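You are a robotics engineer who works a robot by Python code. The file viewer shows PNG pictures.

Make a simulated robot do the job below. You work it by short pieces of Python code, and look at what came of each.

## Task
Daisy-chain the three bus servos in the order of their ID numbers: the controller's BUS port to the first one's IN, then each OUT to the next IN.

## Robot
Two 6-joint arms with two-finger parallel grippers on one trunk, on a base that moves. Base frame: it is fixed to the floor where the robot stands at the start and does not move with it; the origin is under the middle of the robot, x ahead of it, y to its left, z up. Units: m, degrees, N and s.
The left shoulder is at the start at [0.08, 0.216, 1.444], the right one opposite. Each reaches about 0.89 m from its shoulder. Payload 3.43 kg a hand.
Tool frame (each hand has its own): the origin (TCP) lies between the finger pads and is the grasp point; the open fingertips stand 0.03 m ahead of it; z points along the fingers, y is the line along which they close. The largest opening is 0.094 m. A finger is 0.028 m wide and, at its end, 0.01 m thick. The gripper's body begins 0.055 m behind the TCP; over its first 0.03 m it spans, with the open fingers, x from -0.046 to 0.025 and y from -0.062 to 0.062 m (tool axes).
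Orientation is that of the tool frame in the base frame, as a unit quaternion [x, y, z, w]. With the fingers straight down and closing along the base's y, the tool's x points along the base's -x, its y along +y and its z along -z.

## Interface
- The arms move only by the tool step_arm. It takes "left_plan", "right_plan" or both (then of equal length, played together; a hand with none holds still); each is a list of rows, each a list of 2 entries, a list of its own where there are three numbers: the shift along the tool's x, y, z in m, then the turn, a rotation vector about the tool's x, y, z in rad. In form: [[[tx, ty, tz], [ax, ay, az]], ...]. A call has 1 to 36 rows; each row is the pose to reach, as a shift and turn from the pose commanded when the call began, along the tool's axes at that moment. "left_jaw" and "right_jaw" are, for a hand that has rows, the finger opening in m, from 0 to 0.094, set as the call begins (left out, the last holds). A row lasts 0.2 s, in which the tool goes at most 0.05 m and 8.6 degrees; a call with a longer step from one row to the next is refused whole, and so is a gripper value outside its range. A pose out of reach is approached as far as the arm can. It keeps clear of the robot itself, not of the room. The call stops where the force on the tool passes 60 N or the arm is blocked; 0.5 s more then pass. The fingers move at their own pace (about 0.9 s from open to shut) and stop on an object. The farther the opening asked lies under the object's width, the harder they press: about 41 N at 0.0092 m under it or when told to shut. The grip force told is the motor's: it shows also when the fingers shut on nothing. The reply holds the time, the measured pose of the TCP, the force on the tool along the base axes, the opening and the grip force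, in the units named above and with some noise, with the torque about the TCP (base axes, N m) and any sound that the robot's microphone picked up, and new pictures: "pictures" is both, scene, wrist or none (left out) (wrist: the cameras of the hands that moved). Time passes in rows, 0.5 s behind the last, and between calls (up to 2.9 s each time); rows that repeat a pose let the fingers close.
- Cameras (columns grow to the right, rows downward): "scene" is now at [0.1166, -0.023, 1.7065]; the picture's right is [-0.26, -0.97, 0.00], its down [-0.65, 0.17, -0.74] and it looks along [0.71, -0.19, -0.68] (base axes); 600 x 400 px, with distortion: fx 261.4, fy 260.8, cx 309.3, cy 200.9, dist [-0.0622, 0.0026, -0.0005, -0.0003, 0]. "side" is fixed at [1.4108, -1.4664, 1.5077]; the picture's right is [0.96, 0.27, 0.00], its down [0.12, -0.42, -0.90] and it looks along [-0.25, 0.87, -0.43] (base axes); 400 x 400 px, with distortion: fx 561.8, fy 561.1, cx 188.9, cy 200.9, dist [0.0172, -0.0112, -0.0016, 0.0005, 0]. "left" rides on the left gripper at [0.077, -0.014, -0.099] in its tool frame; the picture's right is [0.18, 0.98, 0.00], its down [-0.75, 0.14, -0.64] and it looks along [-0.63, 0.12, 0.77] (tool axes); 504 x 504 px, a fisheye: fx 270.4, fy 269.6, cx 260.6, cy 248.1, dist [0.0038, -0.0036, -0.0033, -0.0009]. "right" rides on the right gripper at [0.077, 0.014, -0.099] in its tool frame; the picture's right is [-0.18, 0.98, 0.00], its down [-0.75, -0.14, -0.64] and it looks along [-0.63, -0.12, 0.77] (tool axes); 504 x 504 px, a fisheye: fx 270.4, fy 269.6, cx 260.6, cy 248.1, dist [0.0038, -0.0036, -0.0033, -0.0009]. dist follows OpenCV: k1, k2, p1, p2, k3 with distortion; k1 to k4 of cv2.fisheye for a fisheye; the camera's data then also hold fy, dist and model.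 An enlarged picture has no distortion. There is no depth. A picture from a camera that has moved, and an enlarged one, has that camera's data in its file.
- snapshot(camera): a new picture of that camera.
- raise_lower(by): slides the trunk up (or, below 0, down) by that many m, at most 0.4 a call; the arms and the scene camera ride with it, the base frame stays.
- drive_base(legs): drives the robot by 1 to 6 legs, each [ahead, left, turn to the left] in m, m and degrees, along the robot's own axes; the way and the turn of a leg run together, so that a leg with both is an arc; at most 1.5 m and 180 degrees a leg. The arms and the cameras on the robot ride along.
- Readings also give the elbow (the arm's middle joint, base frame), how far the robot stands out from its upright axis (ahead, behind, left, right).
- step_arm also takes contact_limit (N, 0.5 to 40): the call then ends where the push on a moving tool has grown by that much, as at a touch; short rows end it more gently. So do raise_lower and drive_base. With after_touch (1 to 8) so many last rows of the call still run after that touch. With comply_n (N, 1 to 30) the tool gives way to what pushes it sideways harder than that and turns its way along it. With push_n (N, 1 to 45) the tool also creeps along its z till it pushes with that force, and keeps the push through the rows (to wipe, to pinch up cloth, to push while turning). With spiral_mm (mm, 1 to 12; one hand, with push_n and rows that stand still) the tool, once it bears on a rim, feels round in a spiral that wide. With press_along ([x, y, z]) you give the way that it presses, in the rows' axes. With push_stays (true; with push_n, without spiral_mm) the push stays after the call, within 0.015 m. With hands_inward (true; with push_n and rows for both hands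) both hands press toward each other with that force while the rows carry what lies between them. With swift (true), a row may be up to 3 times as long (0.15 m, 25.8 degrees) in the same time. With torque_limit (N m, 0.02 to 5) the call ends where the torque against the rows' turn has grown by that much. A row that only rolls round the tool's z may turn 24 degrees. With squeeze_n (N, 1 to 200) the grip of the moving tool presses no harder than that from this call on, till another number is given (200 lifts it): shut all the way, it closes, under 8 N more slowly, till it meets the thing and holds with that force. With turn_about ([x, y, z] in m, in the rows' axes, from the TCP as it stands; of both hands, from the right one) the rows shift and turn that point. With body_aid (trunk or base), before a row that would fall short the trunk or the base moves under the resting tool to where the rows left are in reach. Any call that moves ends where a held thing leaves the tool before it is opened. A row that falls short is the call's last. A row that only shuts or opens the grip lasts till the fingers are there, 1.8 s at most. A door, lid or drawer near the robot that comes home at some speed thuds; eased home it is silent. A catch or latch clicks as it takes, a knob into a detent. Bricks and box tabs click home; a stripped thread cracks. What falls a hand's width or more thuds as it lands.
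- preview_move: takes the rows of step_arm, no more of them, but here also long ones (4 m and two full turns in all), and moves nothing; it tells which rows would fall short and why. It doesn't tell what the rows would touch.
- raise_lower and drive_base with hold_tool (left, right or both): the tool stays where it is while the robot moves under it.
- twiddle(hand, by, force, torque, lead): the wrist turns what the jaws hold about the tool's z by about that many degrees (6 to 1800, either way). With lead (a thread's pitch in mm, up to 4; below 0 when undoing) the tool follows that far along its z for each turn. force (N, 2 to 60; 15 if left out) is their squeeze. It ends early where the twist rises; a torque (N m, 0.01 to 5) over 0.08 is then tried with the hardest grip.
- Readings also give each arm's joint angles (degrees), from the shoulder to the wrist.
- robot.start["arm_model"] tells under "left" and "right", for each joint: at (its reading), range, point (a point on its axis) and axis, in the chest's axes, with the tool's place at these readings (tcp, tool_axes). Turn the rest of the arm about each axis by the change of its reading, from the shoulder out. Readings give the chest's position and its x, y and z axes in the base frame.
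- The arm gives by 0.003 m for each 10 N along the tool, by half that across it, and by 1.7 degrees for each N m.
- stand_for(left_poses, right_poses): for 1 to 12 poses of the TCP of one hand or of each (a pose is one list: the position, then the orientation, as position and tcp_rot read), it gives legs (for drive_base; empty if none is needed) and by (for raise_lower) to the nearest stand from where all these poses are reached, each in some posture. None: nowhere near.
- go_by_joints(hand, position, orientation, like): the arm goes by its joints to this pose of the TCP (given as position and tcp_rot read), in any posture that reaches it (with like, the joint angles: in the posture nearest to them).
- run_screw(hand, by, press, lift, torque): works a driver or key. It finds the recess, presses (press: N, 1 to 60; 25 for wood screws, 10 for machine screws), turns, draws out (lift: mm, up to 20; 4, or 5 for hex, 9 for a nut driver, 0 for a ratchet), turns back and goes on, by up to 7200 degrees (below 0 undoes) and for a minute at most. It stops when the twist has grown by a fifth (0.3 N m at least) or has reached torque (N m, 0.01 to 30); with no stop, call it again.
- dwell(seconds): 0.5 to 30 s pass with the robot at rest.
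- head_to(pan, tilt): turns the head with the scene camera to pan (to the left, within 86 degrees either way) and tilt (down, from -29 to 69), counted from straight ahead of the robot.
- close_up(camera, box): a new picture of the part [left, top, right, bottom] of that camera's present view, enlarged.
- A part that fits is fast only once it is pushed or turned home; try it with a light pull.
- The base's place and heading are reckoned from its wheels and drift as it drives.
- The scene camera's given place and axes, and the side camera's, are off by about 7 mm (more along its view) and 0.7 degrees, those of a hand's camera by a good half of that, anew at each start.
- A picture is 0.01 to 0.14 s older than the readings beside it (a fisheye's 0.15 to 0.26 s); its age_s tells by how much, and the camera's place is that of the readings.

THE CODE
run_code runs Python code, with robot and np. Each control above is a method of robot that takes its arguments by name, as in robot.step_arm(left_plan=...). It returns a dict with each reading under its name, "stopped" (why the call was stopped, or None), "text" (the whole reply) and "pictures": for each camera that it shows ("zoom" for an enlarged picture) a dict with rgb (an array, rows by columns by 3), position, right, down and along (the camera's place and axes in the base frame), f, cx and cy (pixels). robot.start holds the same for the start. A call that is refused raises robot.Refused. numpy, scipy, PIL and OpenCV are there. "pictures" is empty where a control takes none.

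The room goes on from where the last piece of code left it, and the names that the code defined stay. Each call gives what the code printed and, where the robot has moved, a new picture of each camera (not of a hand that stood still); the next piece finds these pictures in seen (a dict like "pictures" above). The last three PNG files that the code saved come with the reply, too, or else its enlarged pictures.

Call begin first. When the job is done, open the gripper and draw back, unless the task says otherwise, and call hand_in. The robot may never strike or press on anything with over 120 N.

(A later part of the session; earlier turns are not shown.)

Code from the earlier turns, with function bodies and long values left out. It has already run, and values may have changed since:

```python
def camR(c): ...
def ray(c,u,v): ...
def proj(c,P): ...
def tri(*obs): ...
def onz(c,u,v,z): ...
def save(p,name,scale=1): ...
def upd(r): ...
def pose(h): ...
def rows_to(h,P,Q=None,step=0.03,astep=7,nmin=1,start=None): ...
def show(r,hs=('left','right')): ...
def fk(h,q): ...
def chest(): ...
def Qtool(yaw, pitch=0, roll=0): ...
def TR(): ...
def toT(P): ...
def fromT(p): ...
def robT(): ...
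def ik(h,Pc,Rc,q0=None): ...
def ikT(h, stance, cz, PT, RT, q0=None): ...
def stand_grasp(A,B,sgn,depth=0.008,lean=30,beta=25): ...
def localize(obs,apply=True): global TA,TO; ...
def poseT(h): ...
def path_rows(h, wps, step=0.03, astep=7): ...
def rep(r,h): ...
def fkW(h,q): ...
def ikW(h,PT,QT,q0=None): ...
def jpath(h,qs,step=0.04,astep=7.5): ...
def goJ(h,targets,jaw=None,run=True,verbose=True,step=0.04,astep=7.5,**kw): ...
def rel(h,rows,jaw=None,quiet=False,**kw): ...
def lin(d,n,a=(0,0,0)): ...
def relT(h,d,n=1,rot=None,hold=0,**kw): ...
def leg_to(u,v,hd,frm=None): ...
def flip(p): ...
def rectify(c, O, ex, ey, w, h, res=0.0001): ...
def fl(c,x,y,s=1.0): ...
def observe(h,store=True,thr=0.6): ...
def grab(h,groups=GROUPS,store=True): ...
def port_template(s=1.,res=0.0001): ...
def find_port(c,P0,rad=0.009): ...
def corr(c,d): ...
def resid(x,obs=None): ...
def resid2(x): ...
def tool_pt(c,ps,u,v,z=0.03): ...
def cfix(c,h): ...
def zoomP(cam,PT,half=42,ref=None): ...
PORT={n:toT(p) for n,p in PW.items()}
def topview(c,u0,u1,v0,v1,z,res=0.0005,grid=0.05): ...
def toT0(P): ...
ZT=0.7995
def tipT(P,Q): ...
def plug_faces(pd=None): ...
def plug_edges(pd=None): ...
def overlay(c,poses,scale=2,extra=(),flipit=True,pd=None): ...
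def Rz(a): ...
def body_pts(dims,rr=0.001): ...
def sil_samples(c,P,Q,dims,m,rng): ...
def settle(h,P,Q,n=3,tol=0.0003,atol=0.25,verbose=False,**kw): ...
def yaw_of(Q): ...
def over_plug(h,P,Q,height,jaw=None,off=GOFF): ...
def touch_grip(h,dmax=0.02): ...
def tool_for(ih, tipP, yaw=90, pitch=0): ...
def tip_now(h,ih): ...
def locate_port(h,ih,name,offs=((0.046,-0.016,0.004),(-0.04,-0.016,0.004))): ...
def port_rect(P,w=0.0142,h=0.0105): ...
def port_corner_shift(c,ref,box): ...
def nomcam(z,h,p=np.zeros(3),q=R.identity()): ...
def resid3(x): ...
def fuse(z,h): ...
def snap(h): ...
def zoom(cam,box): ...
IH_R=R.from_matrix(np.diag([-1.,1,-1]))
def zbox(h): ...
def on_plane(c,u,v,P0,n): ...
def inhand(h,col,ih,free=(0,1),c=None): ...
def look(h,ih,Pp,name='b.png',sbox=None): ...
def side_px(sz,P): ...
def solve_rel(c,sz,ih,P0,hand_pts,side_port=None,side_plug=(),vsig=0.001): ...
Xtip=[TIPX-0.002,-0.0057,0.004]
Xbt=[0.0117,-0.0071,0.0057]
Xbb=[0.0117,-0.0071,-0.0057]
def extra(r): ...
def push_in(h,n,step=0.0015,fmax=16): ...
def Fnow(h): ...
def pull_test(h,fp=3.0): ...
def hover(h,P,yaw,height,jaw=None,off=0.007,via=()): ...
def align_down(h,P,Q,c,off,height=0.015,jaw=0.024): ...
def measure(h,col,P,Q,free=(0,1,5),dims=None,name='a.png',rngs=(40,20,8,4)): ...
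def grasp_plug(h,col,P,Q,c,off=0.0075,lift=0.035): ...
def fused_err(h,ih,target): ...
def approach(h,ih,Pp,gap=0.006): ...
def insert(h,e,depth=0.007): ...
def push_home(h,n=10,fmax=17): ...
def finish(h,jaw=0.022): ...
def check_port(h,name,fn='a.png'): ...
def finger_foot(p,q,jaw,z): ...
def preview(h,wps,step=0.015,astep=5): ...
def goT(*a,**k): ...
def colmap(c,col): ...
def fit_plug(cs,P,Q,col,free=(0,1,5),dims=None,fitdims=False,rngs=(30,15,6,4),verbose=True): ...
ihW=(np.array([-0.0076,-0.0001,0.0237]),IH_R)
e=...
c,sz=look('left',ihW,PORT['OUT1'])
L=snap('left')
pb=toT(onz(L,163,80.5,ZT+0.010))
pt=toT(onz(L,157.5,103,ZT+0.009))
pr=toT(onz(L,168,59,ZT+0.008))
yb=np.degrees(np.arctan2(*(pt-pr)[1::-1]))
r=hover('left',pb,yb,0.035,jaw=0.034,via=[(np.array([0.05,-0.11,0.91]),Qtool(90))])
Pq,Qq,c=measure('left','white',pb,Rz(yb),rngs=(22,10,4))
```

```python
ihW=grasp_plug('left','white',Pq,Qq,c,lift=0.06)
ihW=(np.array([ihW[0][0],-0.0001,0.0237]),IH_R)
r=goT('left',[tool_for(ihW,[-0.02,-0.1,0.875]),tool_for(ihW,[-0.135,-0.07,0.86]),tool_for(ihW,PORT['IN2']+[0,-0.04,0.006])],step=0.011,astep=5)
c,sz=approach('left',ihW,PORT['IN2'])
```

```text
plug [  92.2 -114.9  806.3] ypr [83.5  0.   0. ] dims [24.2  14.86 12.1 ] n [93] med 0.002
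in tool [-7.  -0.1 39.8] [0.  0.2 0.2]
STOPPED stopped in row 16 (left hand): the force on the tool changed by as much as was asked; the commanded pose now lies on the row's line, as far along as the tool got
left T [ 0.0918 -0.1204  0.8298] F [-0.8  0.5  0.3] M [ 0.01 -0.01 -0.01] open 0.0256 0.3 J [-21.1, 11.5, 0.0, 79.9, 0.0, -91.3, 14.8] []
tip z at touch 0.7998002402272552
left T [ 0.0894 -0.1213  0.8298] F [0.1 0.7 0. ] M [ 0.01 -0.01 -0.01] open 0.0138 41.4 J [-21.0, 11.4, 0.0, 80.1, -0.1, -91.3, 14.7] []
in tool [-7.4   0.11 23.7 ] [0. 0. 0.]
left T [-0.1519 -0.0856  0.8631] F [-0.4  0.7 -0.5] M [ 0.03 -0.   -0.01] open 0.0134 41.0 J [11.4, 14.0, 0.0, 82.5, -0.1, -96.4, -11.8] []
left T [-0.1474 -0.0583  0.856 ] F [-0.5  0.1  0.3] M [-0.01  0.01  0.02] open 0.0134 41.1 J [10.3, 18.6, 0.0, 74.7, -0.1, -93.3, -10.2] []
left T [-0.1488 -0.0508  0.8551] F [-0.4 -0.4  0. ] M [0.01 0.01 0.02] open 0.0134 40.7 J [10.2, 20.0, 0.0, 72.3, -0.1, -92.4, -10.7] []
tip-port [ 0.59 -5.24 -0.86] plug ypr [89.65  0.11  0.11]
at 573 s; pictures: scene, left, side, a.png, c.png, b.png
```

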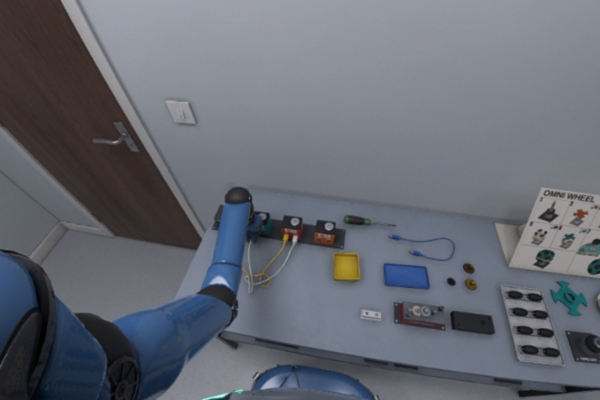

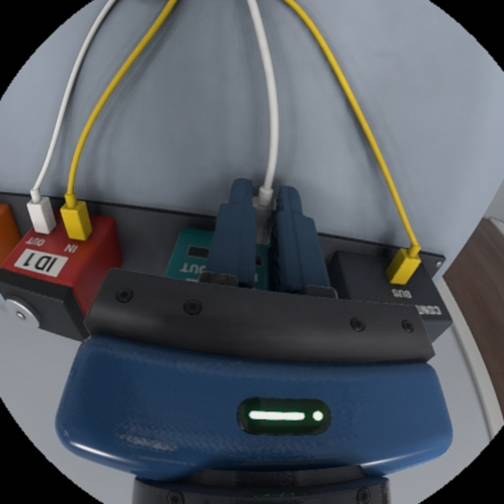

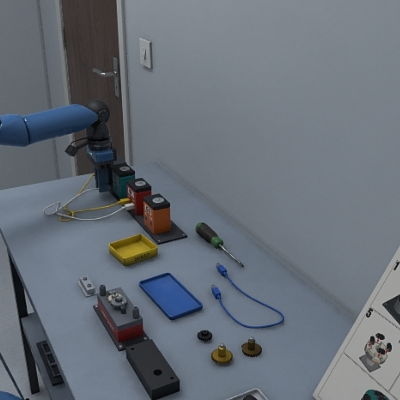

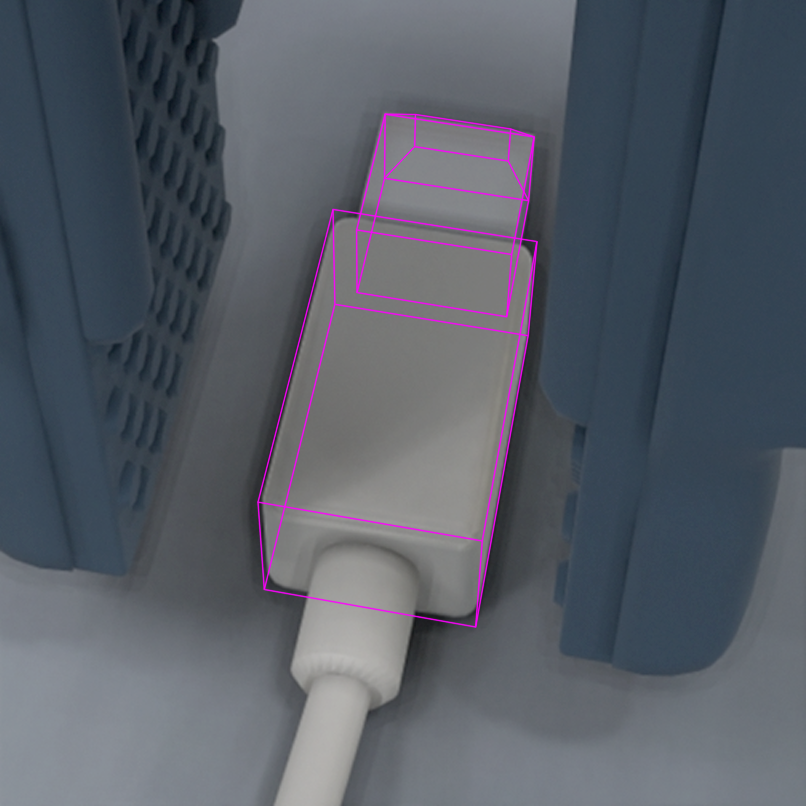

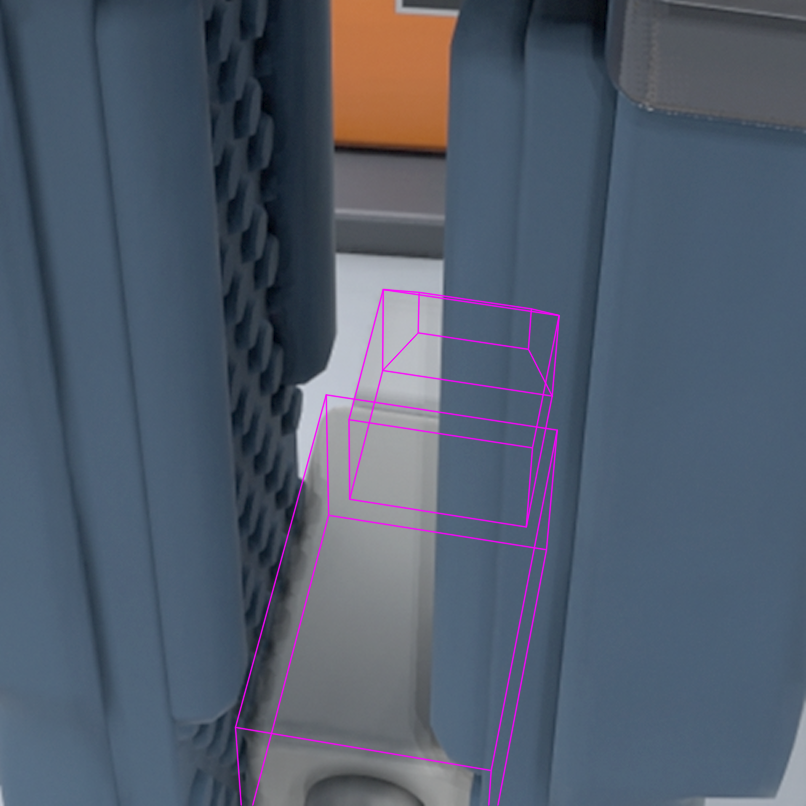

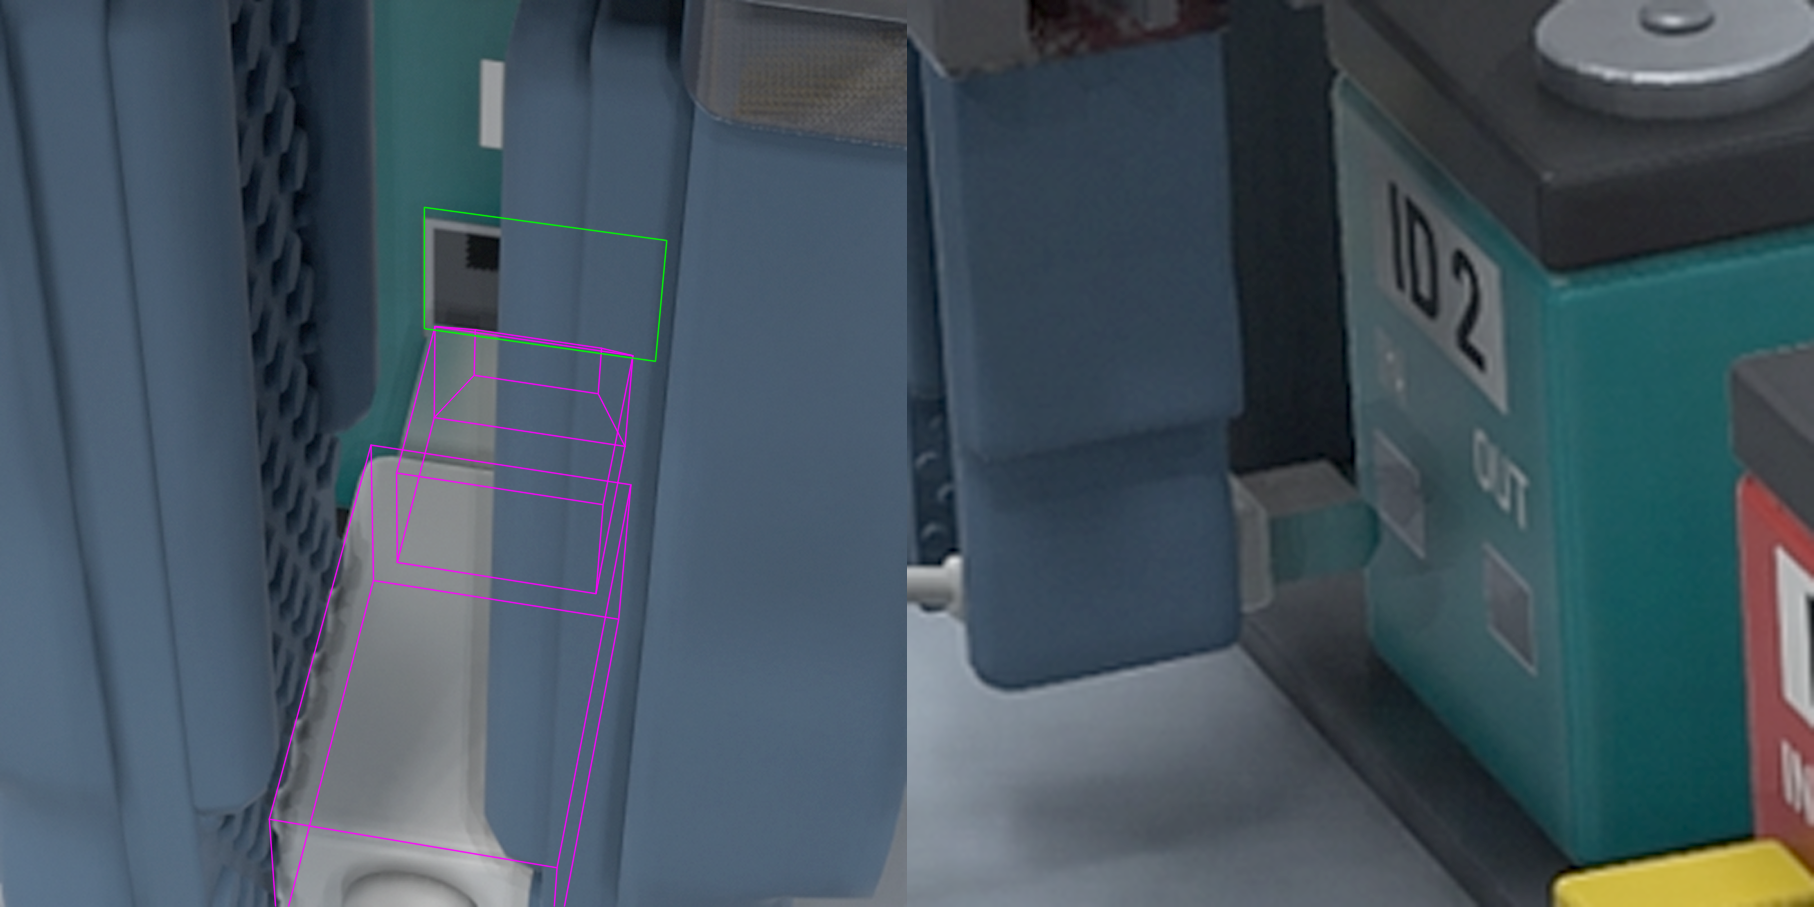

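```python
P_,e=solve_rel(c,sz,ihW,PORT['IN2'],[((-1,1),(425,218))],(1399.5,492),[(Xtip,(1363,502)),(Xbt,(1266,512)),(Xbb,(1271,602))],vsig=0.001)
r=insert('left',e-[0,0,0.0003])
if not r['stopped']: ok=push_home('left',n=12)
c,sz=look('left',ihW,PORT['IN2'])
```

```text
port [-148.64  -14.49  832.34] tip-port [ 0.36 -4.3  -1.01] res [ 0.   0.3 -0.   0.5 -0.2 -0.7 -0.1 -0.8  0.2  0.8 -0.9  0.   0. ]
left T [-0.1485 -0.0464  0.8581] F [-0.6 -0.3  0.9] M [-0.   -0.01  0.06] open 0.0134 40.8 J [10.2, 20.6, 0.0, 71.9, -0.1, -92.5, -10.6] []
left T [-0.1491 -0.041   0.8573] F [ 0.8 -4.4 -3.6] M [-0.23 -0.03 -0.02] open 0.0134 40.9 J [10.1, 22.0, 0.0, 69.5, -0.1, -92.2, -10.6] []
[]
[-149.6  -40.   856.4] F [ 2.3 -4.8  0.3] M [-0.1  -0.01 -0.08] []
[-149.5  -39.5  856.6] F [ 0.8 -5.  -0.6] M [-0.14 -0.04 -0.03] []
[-149.5  -39.4  856.6] F [ 0.6 -6.1 -1.2] M [-0.15  0.01 -0.04] []
[-149.3  -37.4  857.2] F [ 0.9 -9.3  1.1] M [-0.16 -0.04 -0.01] []
[-149.3  -37.   857.2] F [  0.4 -10.8   1.9] M [-0.23  0.02  0.  ] []
[-149.8  -33.7  856.9] F [ 1.7 -7.6 -0.2] M [-0.21 -0.05 -0.04] ['heard: snap']
[-149.7  -33.3  856.9] F [ -0.2 -10.7   1.6] M [-0.21 -0.    0.02] []
[-149.7  -33.2  857. ] F [  0.6 -12.7   0.8] M [-0.23 -0.03  0.  ] []
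snap True
tip-port [-0.44 12.35  0.49] plug ypr [89.67  0.92  0.07]
at 586 s; pictures: scene, left, side, b.png
```

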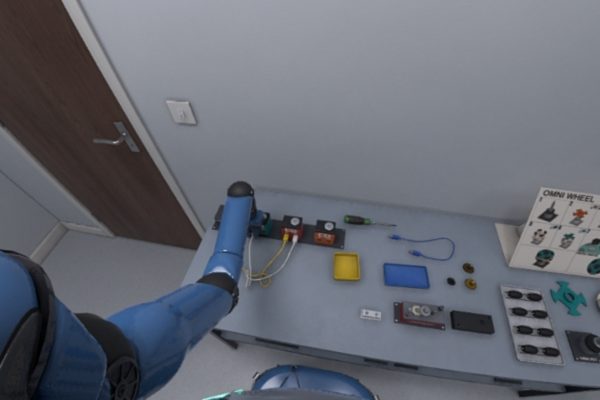

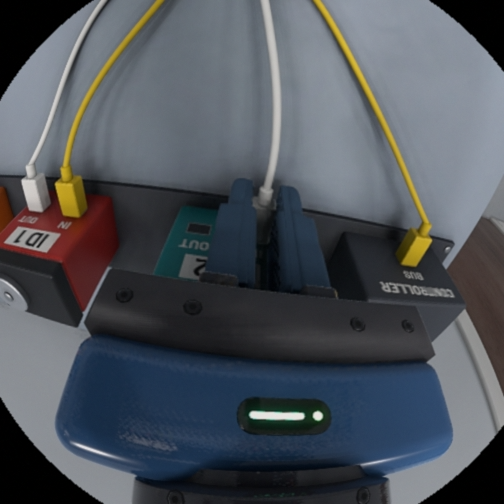

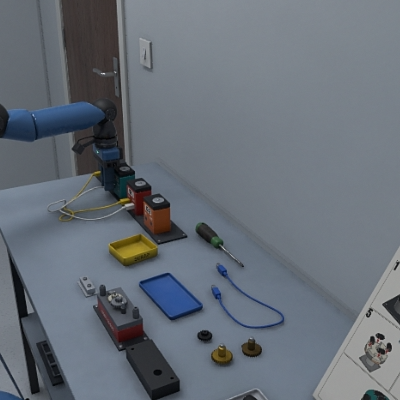

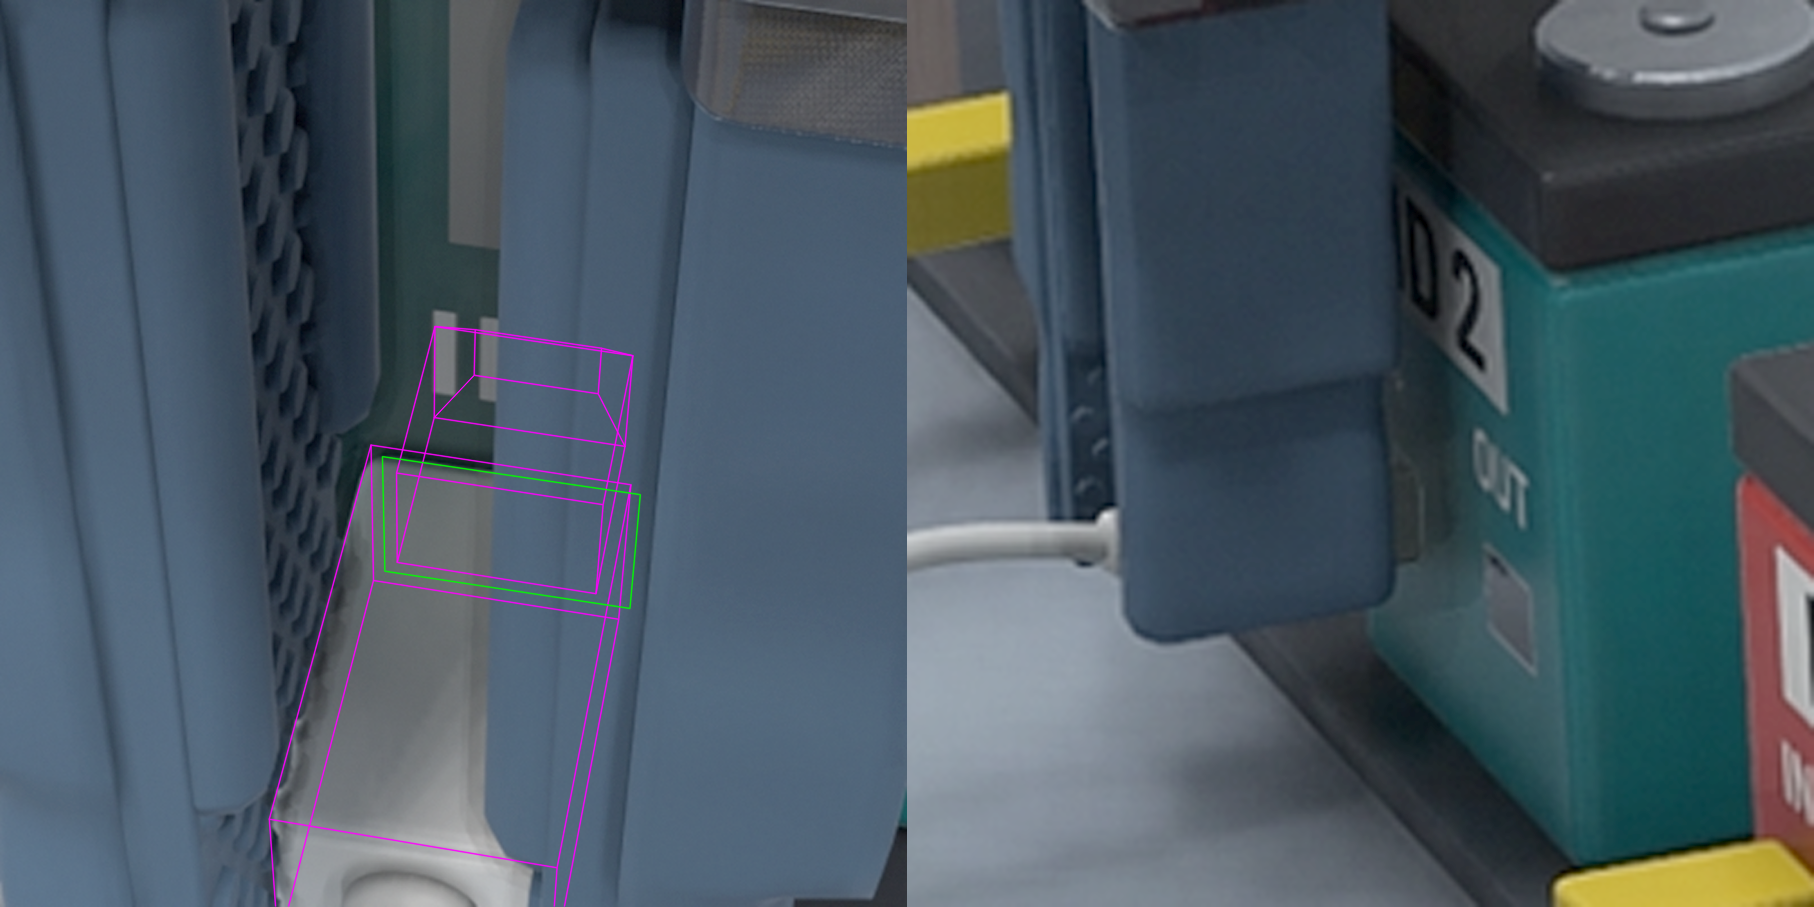

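```python
finish('left');check_port('left','IN2','a.png')
r=goT('left',[(np.array([-0.17,-0.1,0.99]),Qtool(95,20))],quiet=True)
r=goJ('left',[[35,5,0,130,0,-95,0]],verbose=False)
r=goJ('right',[[30,10,0,130,0,-95,0],(np.array([0.5,0.05,0.98]),Qtool(90,10))],jaw=0.094,verbose=False)
upd(robot.dwell(seconds=0.5))
b1=zoom('right',[90,10,420,290]);save(topview(b1,0.28,0.74,-0.1,0.2,0.802,0.0004),'b.png')
```

```text
relaxed [-149.7  -33.5  856.7] [ 0.  -2.1 -2.3]
 pull [-149.8  -33.5  856.6] [-0.5  2.2 -1.9] []
 pull [-149.7  -33.6  856.5] [-1.3  4.  -2.3] []
 rest [-149.7  -33.5  856.7] [-1.8 -2.5 -0.9]
left T [-0.3197 -0.1517  1.0929] F [ 0.   0.4 -0.6] M [0.01 0.02 0.  ] open 0.0394 0.0 J [35.0, 4.7, 0.0, 129.9, 0.1, -94.7, 0.3] []
right T [0.5001 0.0493 0.9803] F [0.  0.3 0.5] M [ 0.03 -0.    0.01] open 0.0944 0.1 J [13.8, 34.1, 0.0, 71.4, 2.1, -95.9, -13.3] []
at 603 s; pictures: scene, right, left, side, a.png, b.png
```

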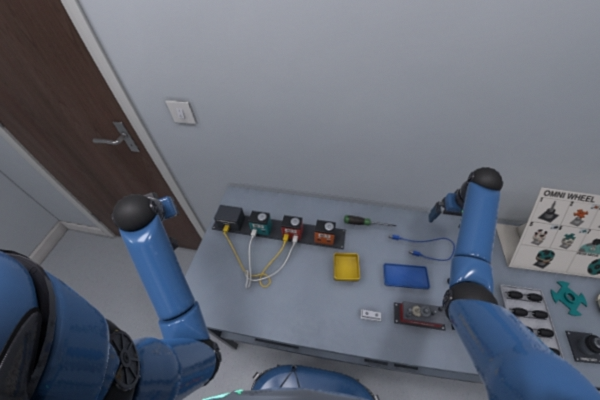

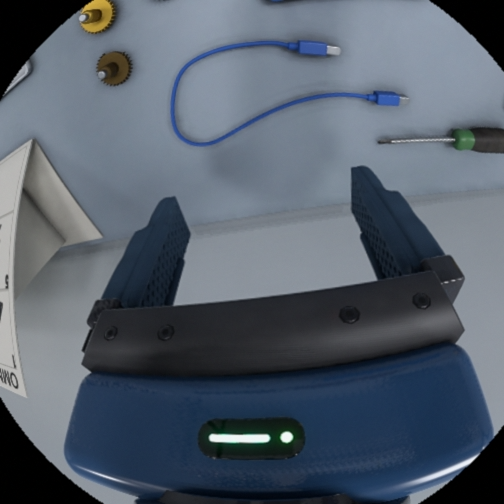

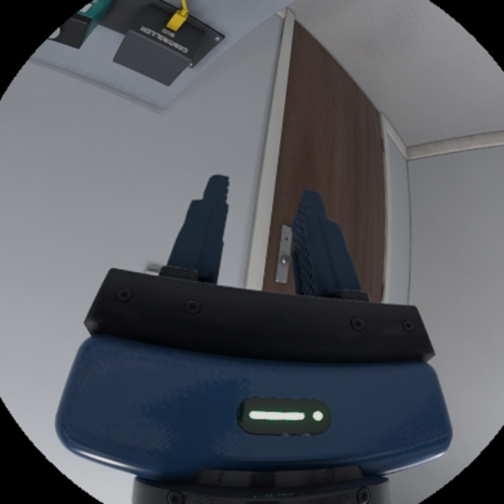

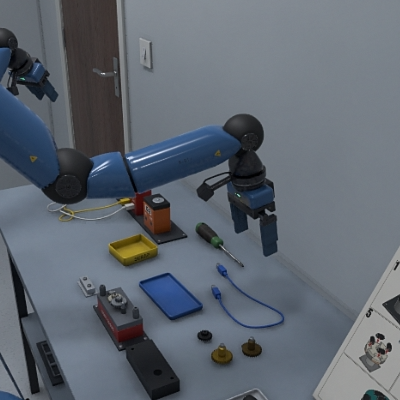

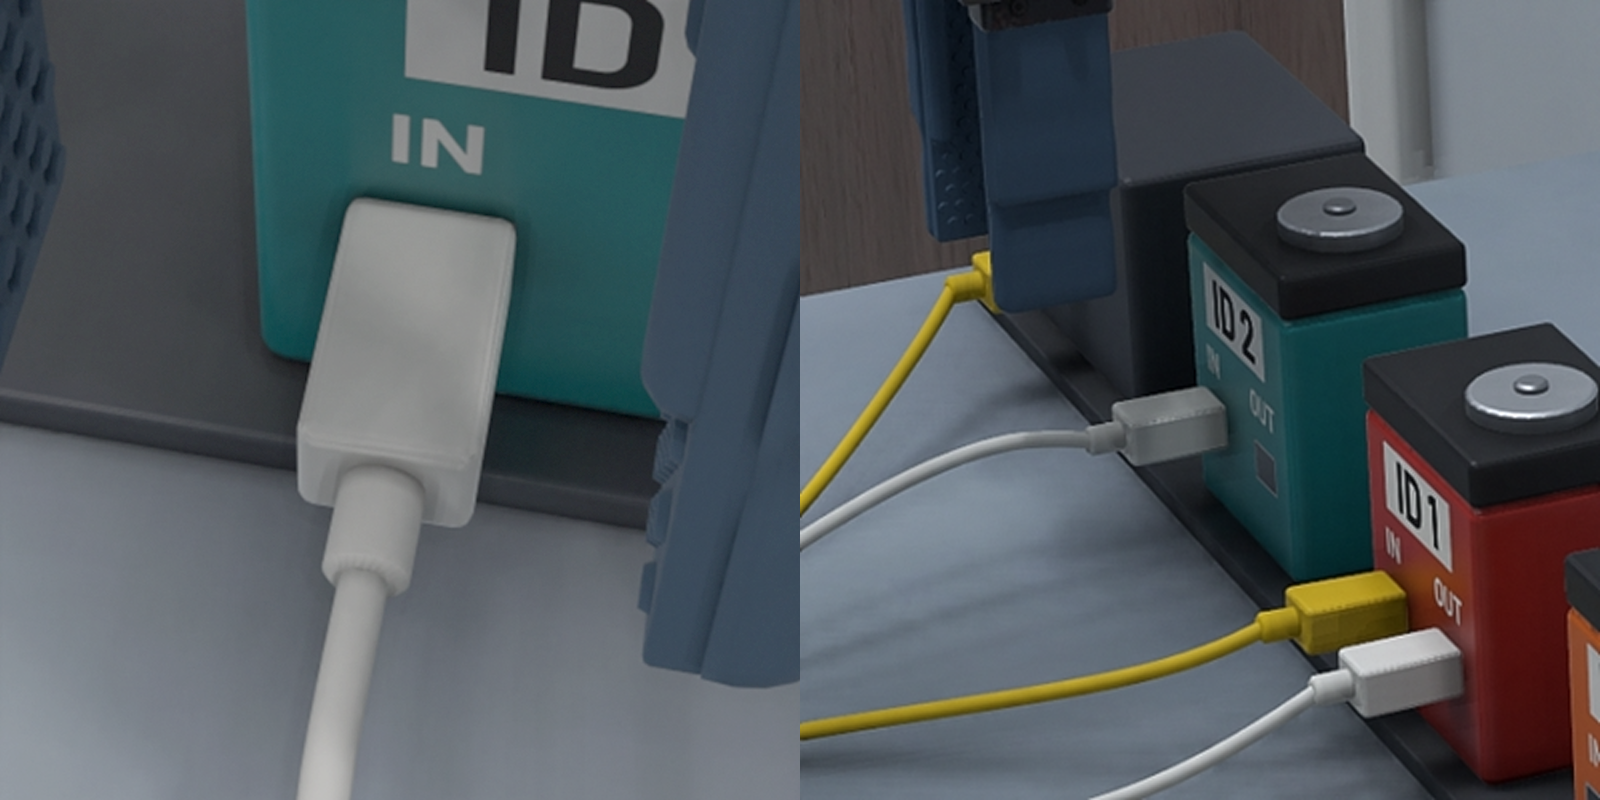

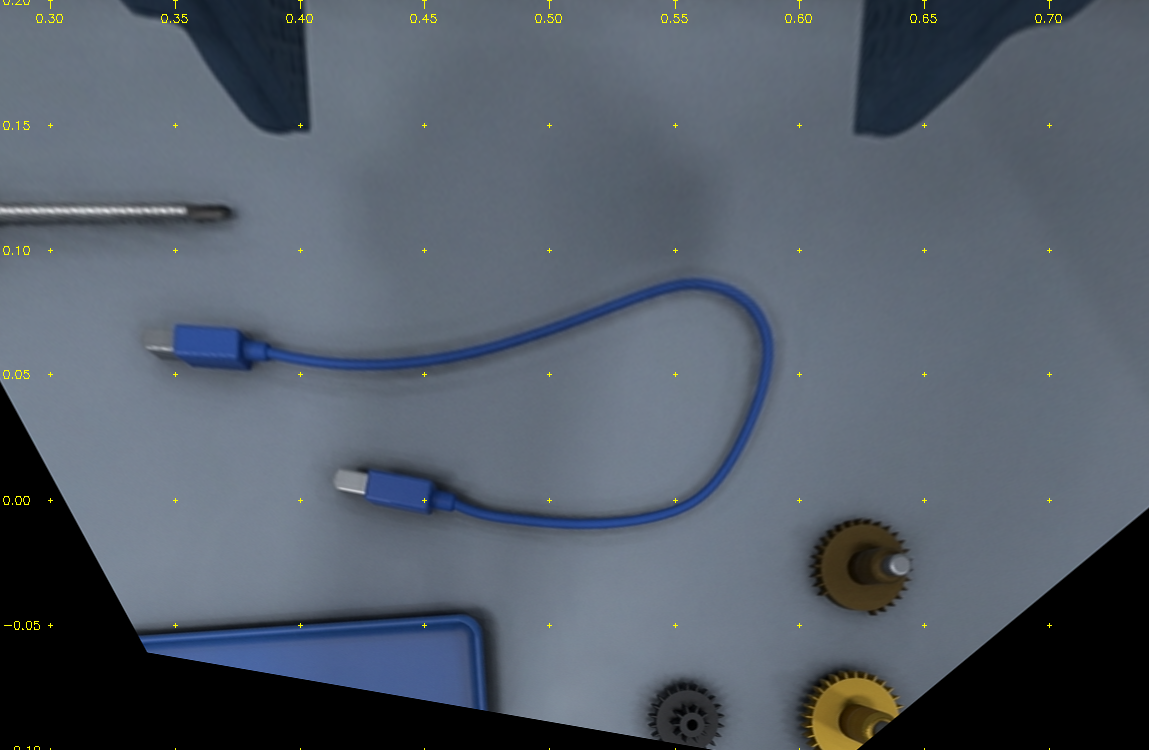

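```python
r=upd(robot.raise_lower(by=-0.09));print(r['stopped'],r['chest position'])
G=np.array([0.5855,0.048,0])
r=goT('right',[tipT(G+[-0.01,0,ZT+0.07],Qtool(84,5)),tipT(G+[0,0,ZT+0.025],Qtool(82,2))],jaw=0.02,step=0.02)
upd(robot.dwell(seconds=0.5));c=zoom('right',[190,110,330,250]);p,q=c['tool']
save(overlay(c,[],extra=finger_foot(p,q,0.02,ZT+0.002),scale=1.8),'a.png')
```

```text
None [0.5286, -0.6926, 1.3216]
right T [0.5851 0.0477 0.8518] F [0.3 0.7 0.7] M [-0.01  0.04  0.01] open 0.02 0.0 J [21.0, 44.5, 0.0, 46.2, 0.4, -88.7, -13.1] []
at 607 s; pictures: scene, right, left, side, a.png
```

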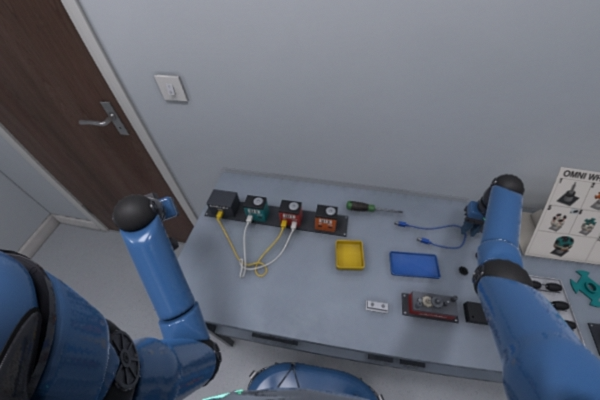

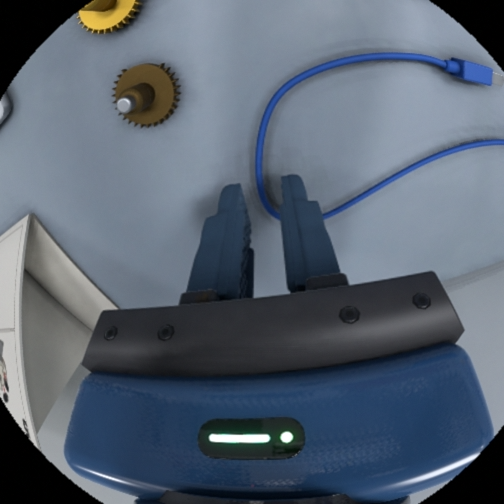

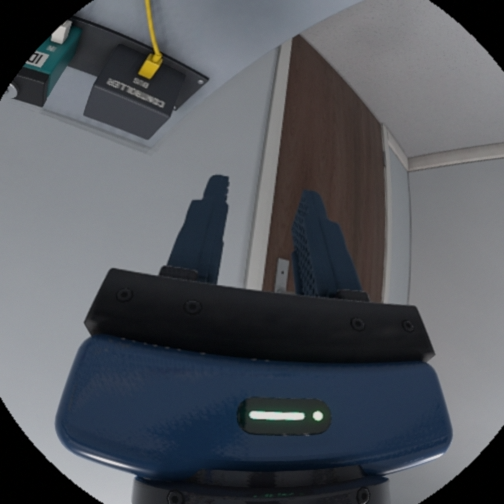

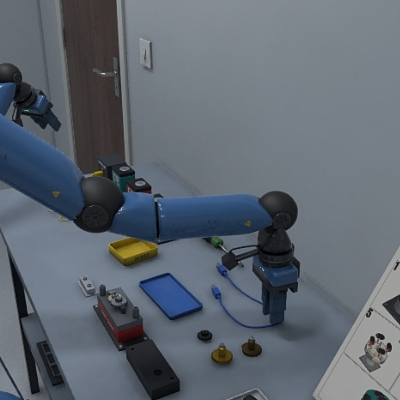

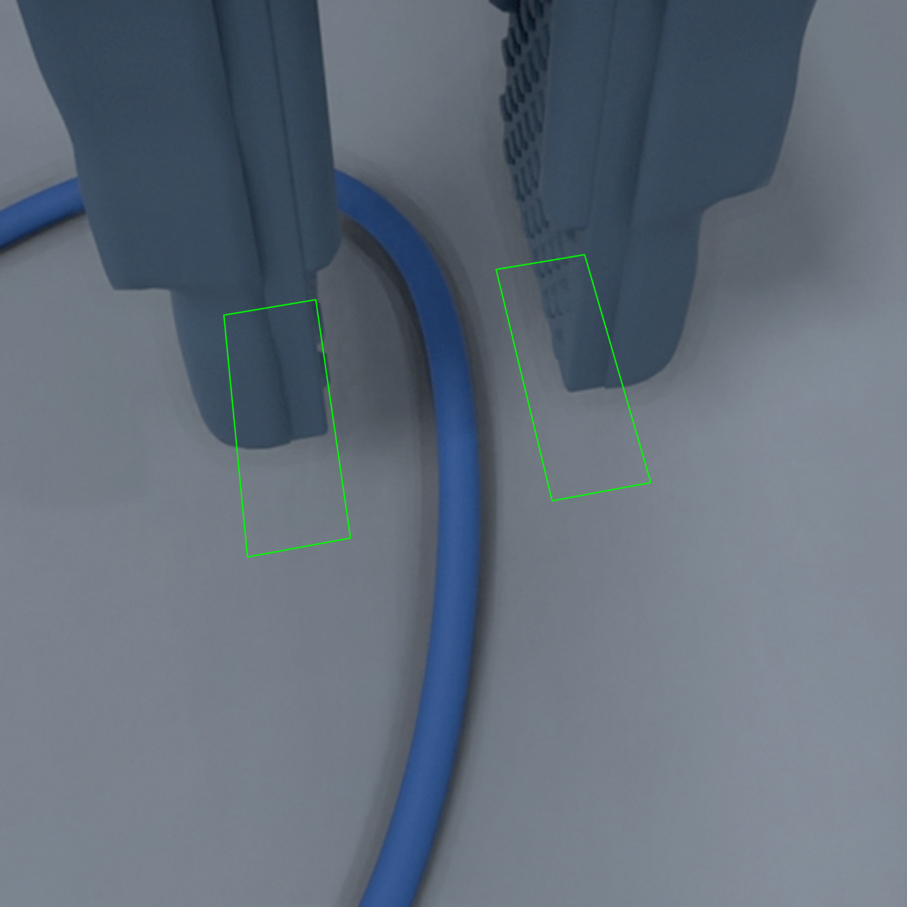

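```python
r=relT('right',[0.002,0,-0.01],3,quiet=True)
r=relT('right',[0,0,-0.018],15,contact_limit=2.5)
r=rel('right',[[0,0,0]]*6,jaw=0.0,squeeze_n=15)
assert 0.002<r['right_opening']<0.006
r=goT('right',[tipT([0.575,0.045,0.87],Qtool(85,8)),tipT([0.53,0.04,0.96],Qtool(88,20)),tipT([0.48,0.035,1.02],Qtool(90,32))],step=0.01,astep=4)
save(snap('side'),'a.png',2)
r=upd(robot.raise_lower(by=0.18));print(r['stopped'],r['chest position']);rep(r,'right')
```

```text
STOPPED stopped in row 12 (right hand): the force on the tool changed by as much as was asked; the commanded pose now lies on the row's line, as far along as the tool got
right T [0.585  0.0479 0.8308] F [0.4 1.1 1.3] M [-0.02  0.01  0.  ] open 0.0195 0.1 J [21.2, 45.8, 0.0, 39.9, 0.4, -83.5, -13.3] []
right T [0.5863 0.0482 0.8293] F [-0.9 -0.4  0.6] M [0.02 0.01 0.01] open 0.0034 17.9 J [21.2, 46.3, 0.0, 38.9, 0.4, -83.2, -13.3] []
right T [0.4821 0.0178 1.0475] F [0.1 0.5 0. ] M [-0.01  0.02  0.02] open 0.0034 18.2 J [14.9, 26.9, 0.0, 109.6, 8.4, -105.0, -10.4] []
None [0.53, -0.6931, 1.5005]
right T [0.4802 0.0179 1.2266] F [ 0.3  1.  -0.5] M [ 0.    0.   -0.03] open 0.0034 17.6 J [14.9, 27.1, 0.0, 109.7, 8.3, -105.4, -10.4] []
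at 622 s; pictures: scene, right, left, side, a.png
```

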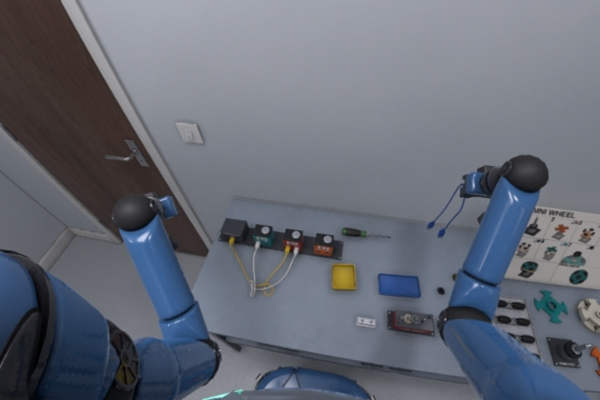

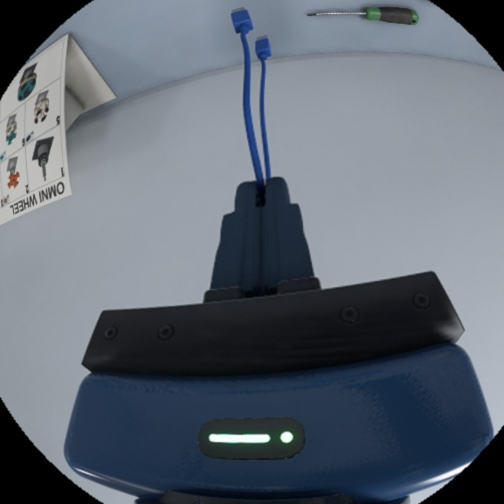

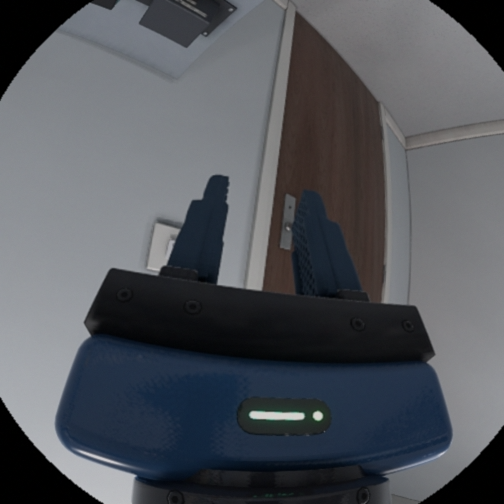

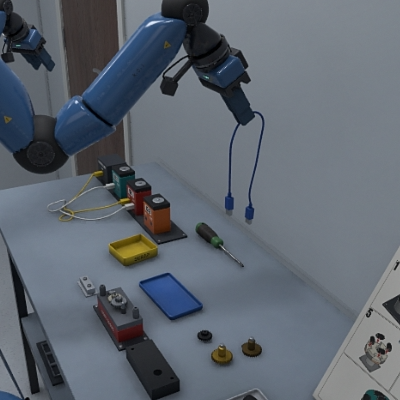

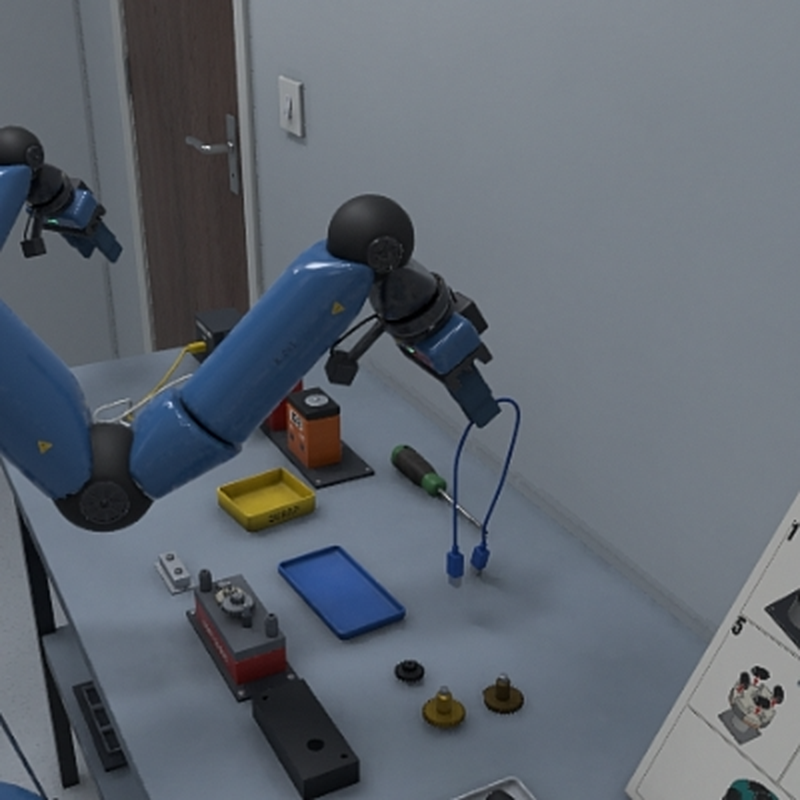

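```python
r=goT('right',[tipT([0.3,-0.02,1.19],Qtool(100,40))],step=0.011,astep=4)
L0=np.array([0.07,-0.105,0.8]);d=np.array([0.1,-0.995,0])
r=goT('right',[tipT(L0+[0,0,0.37],Qtool(115,42))],step=0.011,astep=4)
upd(robot.dwell(seconds=2.5))
r=goT('right',[tipT(L0+[0,0,0.25],Qtool(118,32))],step=0.008,astep=4)
upd(robot.dwell(seconds=1));save(zoom('side',[20,100,200,280]),'a.png',2)
```

```text
right T [ 0.3022 -0.0384  1.2156] F [-0.4 -0.2 -0.2] M [-0.   -0.01  0.01] open 0.0034 17.5 J [-7.1, 13.1, 0.0, 126.1, 1.7, -99.1, -1.5] []
right T [ 0.0801 -0.1253  1.1921] F [-0.  -0.4  0. ] M [-0.02  0.01  0.01] open 0.0034 18.0 J [-40.4, 10.5, 0.0, 123.5, -10.2, -93.3, 10.8] []
right T [ 0.0782 -0.1179  1.0748] F [-0.4 -0.4 -0.5] M [ 0.03 -0.01 -0.01] open 0.0034 18.5 J [-38.0, 7.5, 0.0, 107.7, -5.1, -83.1, 9.5] []
at 639 s; pictures: scene, right, side, a.png
```

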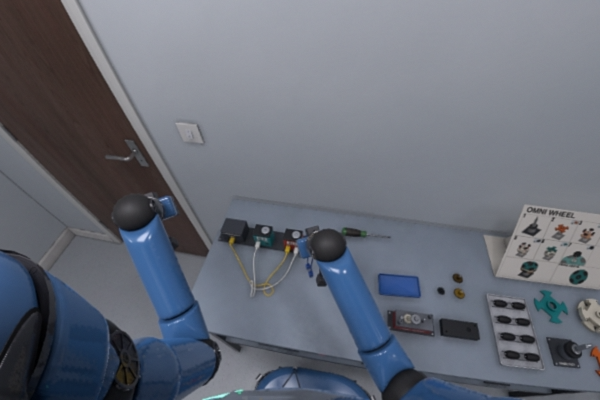

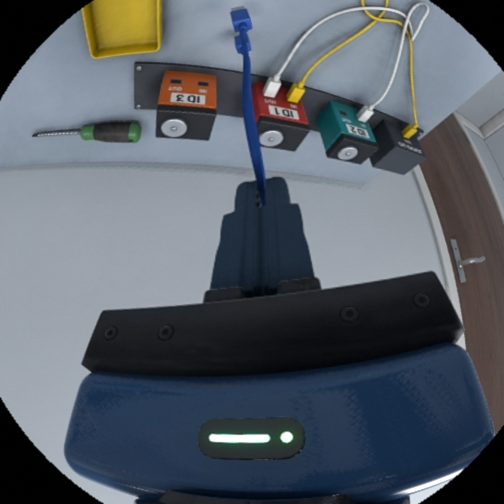

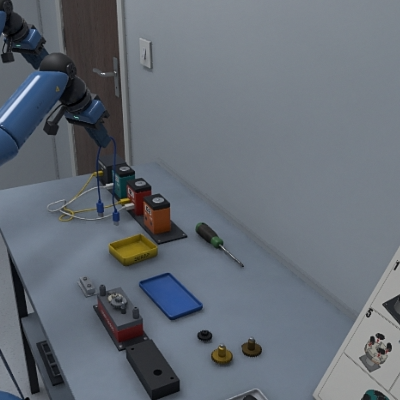

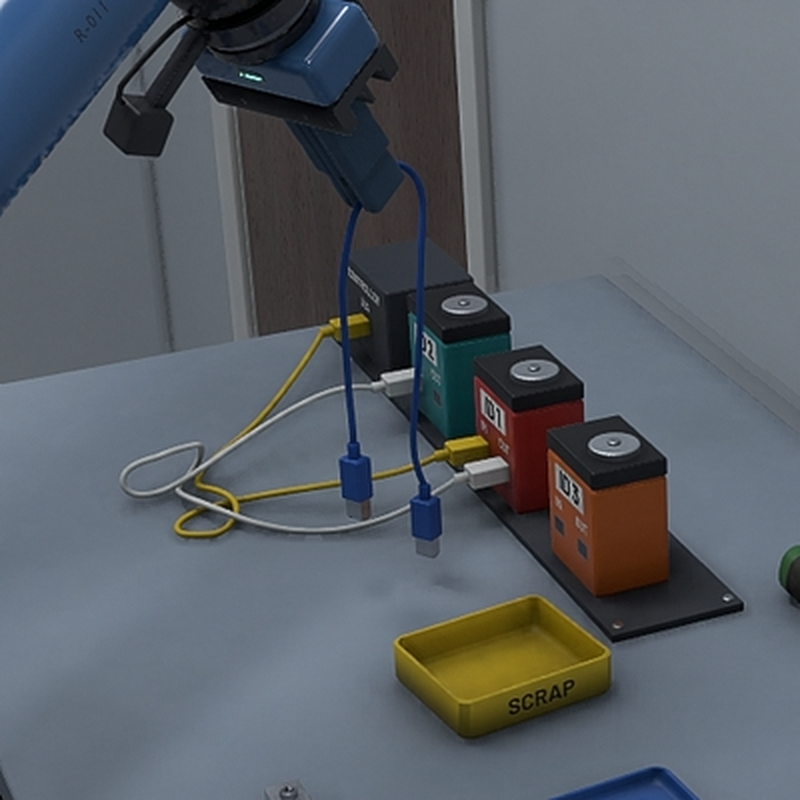

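```python
arc=[(0.0,0.228),(0.02,0.212),(0.07,0.185),(0.125,0.14),(0.165,0.09),(0.185,0.045),(0.19,0.012)]
d=np.array([0.17,-0.985,0])
wp=[tipT(L0+d*a+[0,0,b],Qtool(118,pp)) for (a,b),pp in zip(arc,(30,28,22,14,6,0,0))]
print(preview('right',wp,0.02))
r=goT('right',wp[:4],step=0.008,astep=4)
save(zoom('side',[0,100,180,280]),'a.png',2)
r=goT('right',wp[4:],step=0.009,astep=4)
r=rel('right',[[0,0,0]]*3,jaw=0.03,squeeze_n=200)
r=relT('right',[0,0,0.05],5)
r=goT('right',(np.array([0.07,-0.12,0.94]),Qtool(100,0)),jaw=0.094)
upd(robot.dwell(seconds=0.5))
y1=zoom('right',[110,10,400,290]);save(topview(y1,-0.1,0.2,-0.3,0.0,0.809,0.0004),'b.png')
save(zoom('side',[0,180,150,330]),'c.png',2)
```

```text
every row is in reach
right T [ 0.0952 -0.2352  0.9687] F [-0.1 -0.1  0. ] M [ 0.02 -0.02 -0.01] open 0.0034 18.0 J [-46.0, -1.1, 0.0, 103.2, -4.2, -89.0, 17.6] []
right T [ 0.103  -0.2918  0.8413] F [ 0.4 -0.4 -0.6] M [-0.02 -0.01  0.01] open 0.0034 18.5 J [-49.8, 1.0, 0.0, 78.7, -0.6, -79.7, 21.8] []
right T [ 0.1022 -0.2919  0.8411] F [0.8 0.3 0.8] M [-0.   -0.03  0.  ] open 0.0304 0.0 J [-49.6, 1.3, 0.0, 78.6, -0.3, -80.2, 21.5] []
right T [ 0.103  -0.2914  0.8921] F [-0.1  0.4  0.9] M [ 0.01  0.02 -0.02] open 0.0304 0.1 J [-49.5, -0.4, 0.0, 89.8, -0.3, -89.7, 21.4] []
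right T [ 0.0718 -0.1219  0.9419] F [ 0.5 -0.6  0.3] M [-0.01  0.04 -0.01] open 0.0936 0.2 J [-36.7, 23.4, 0.0, 66.9, -0.1, -89.8, 26.8] []
at 653 s; pictures: scene, right, side, a.png, b.png, c.png
```

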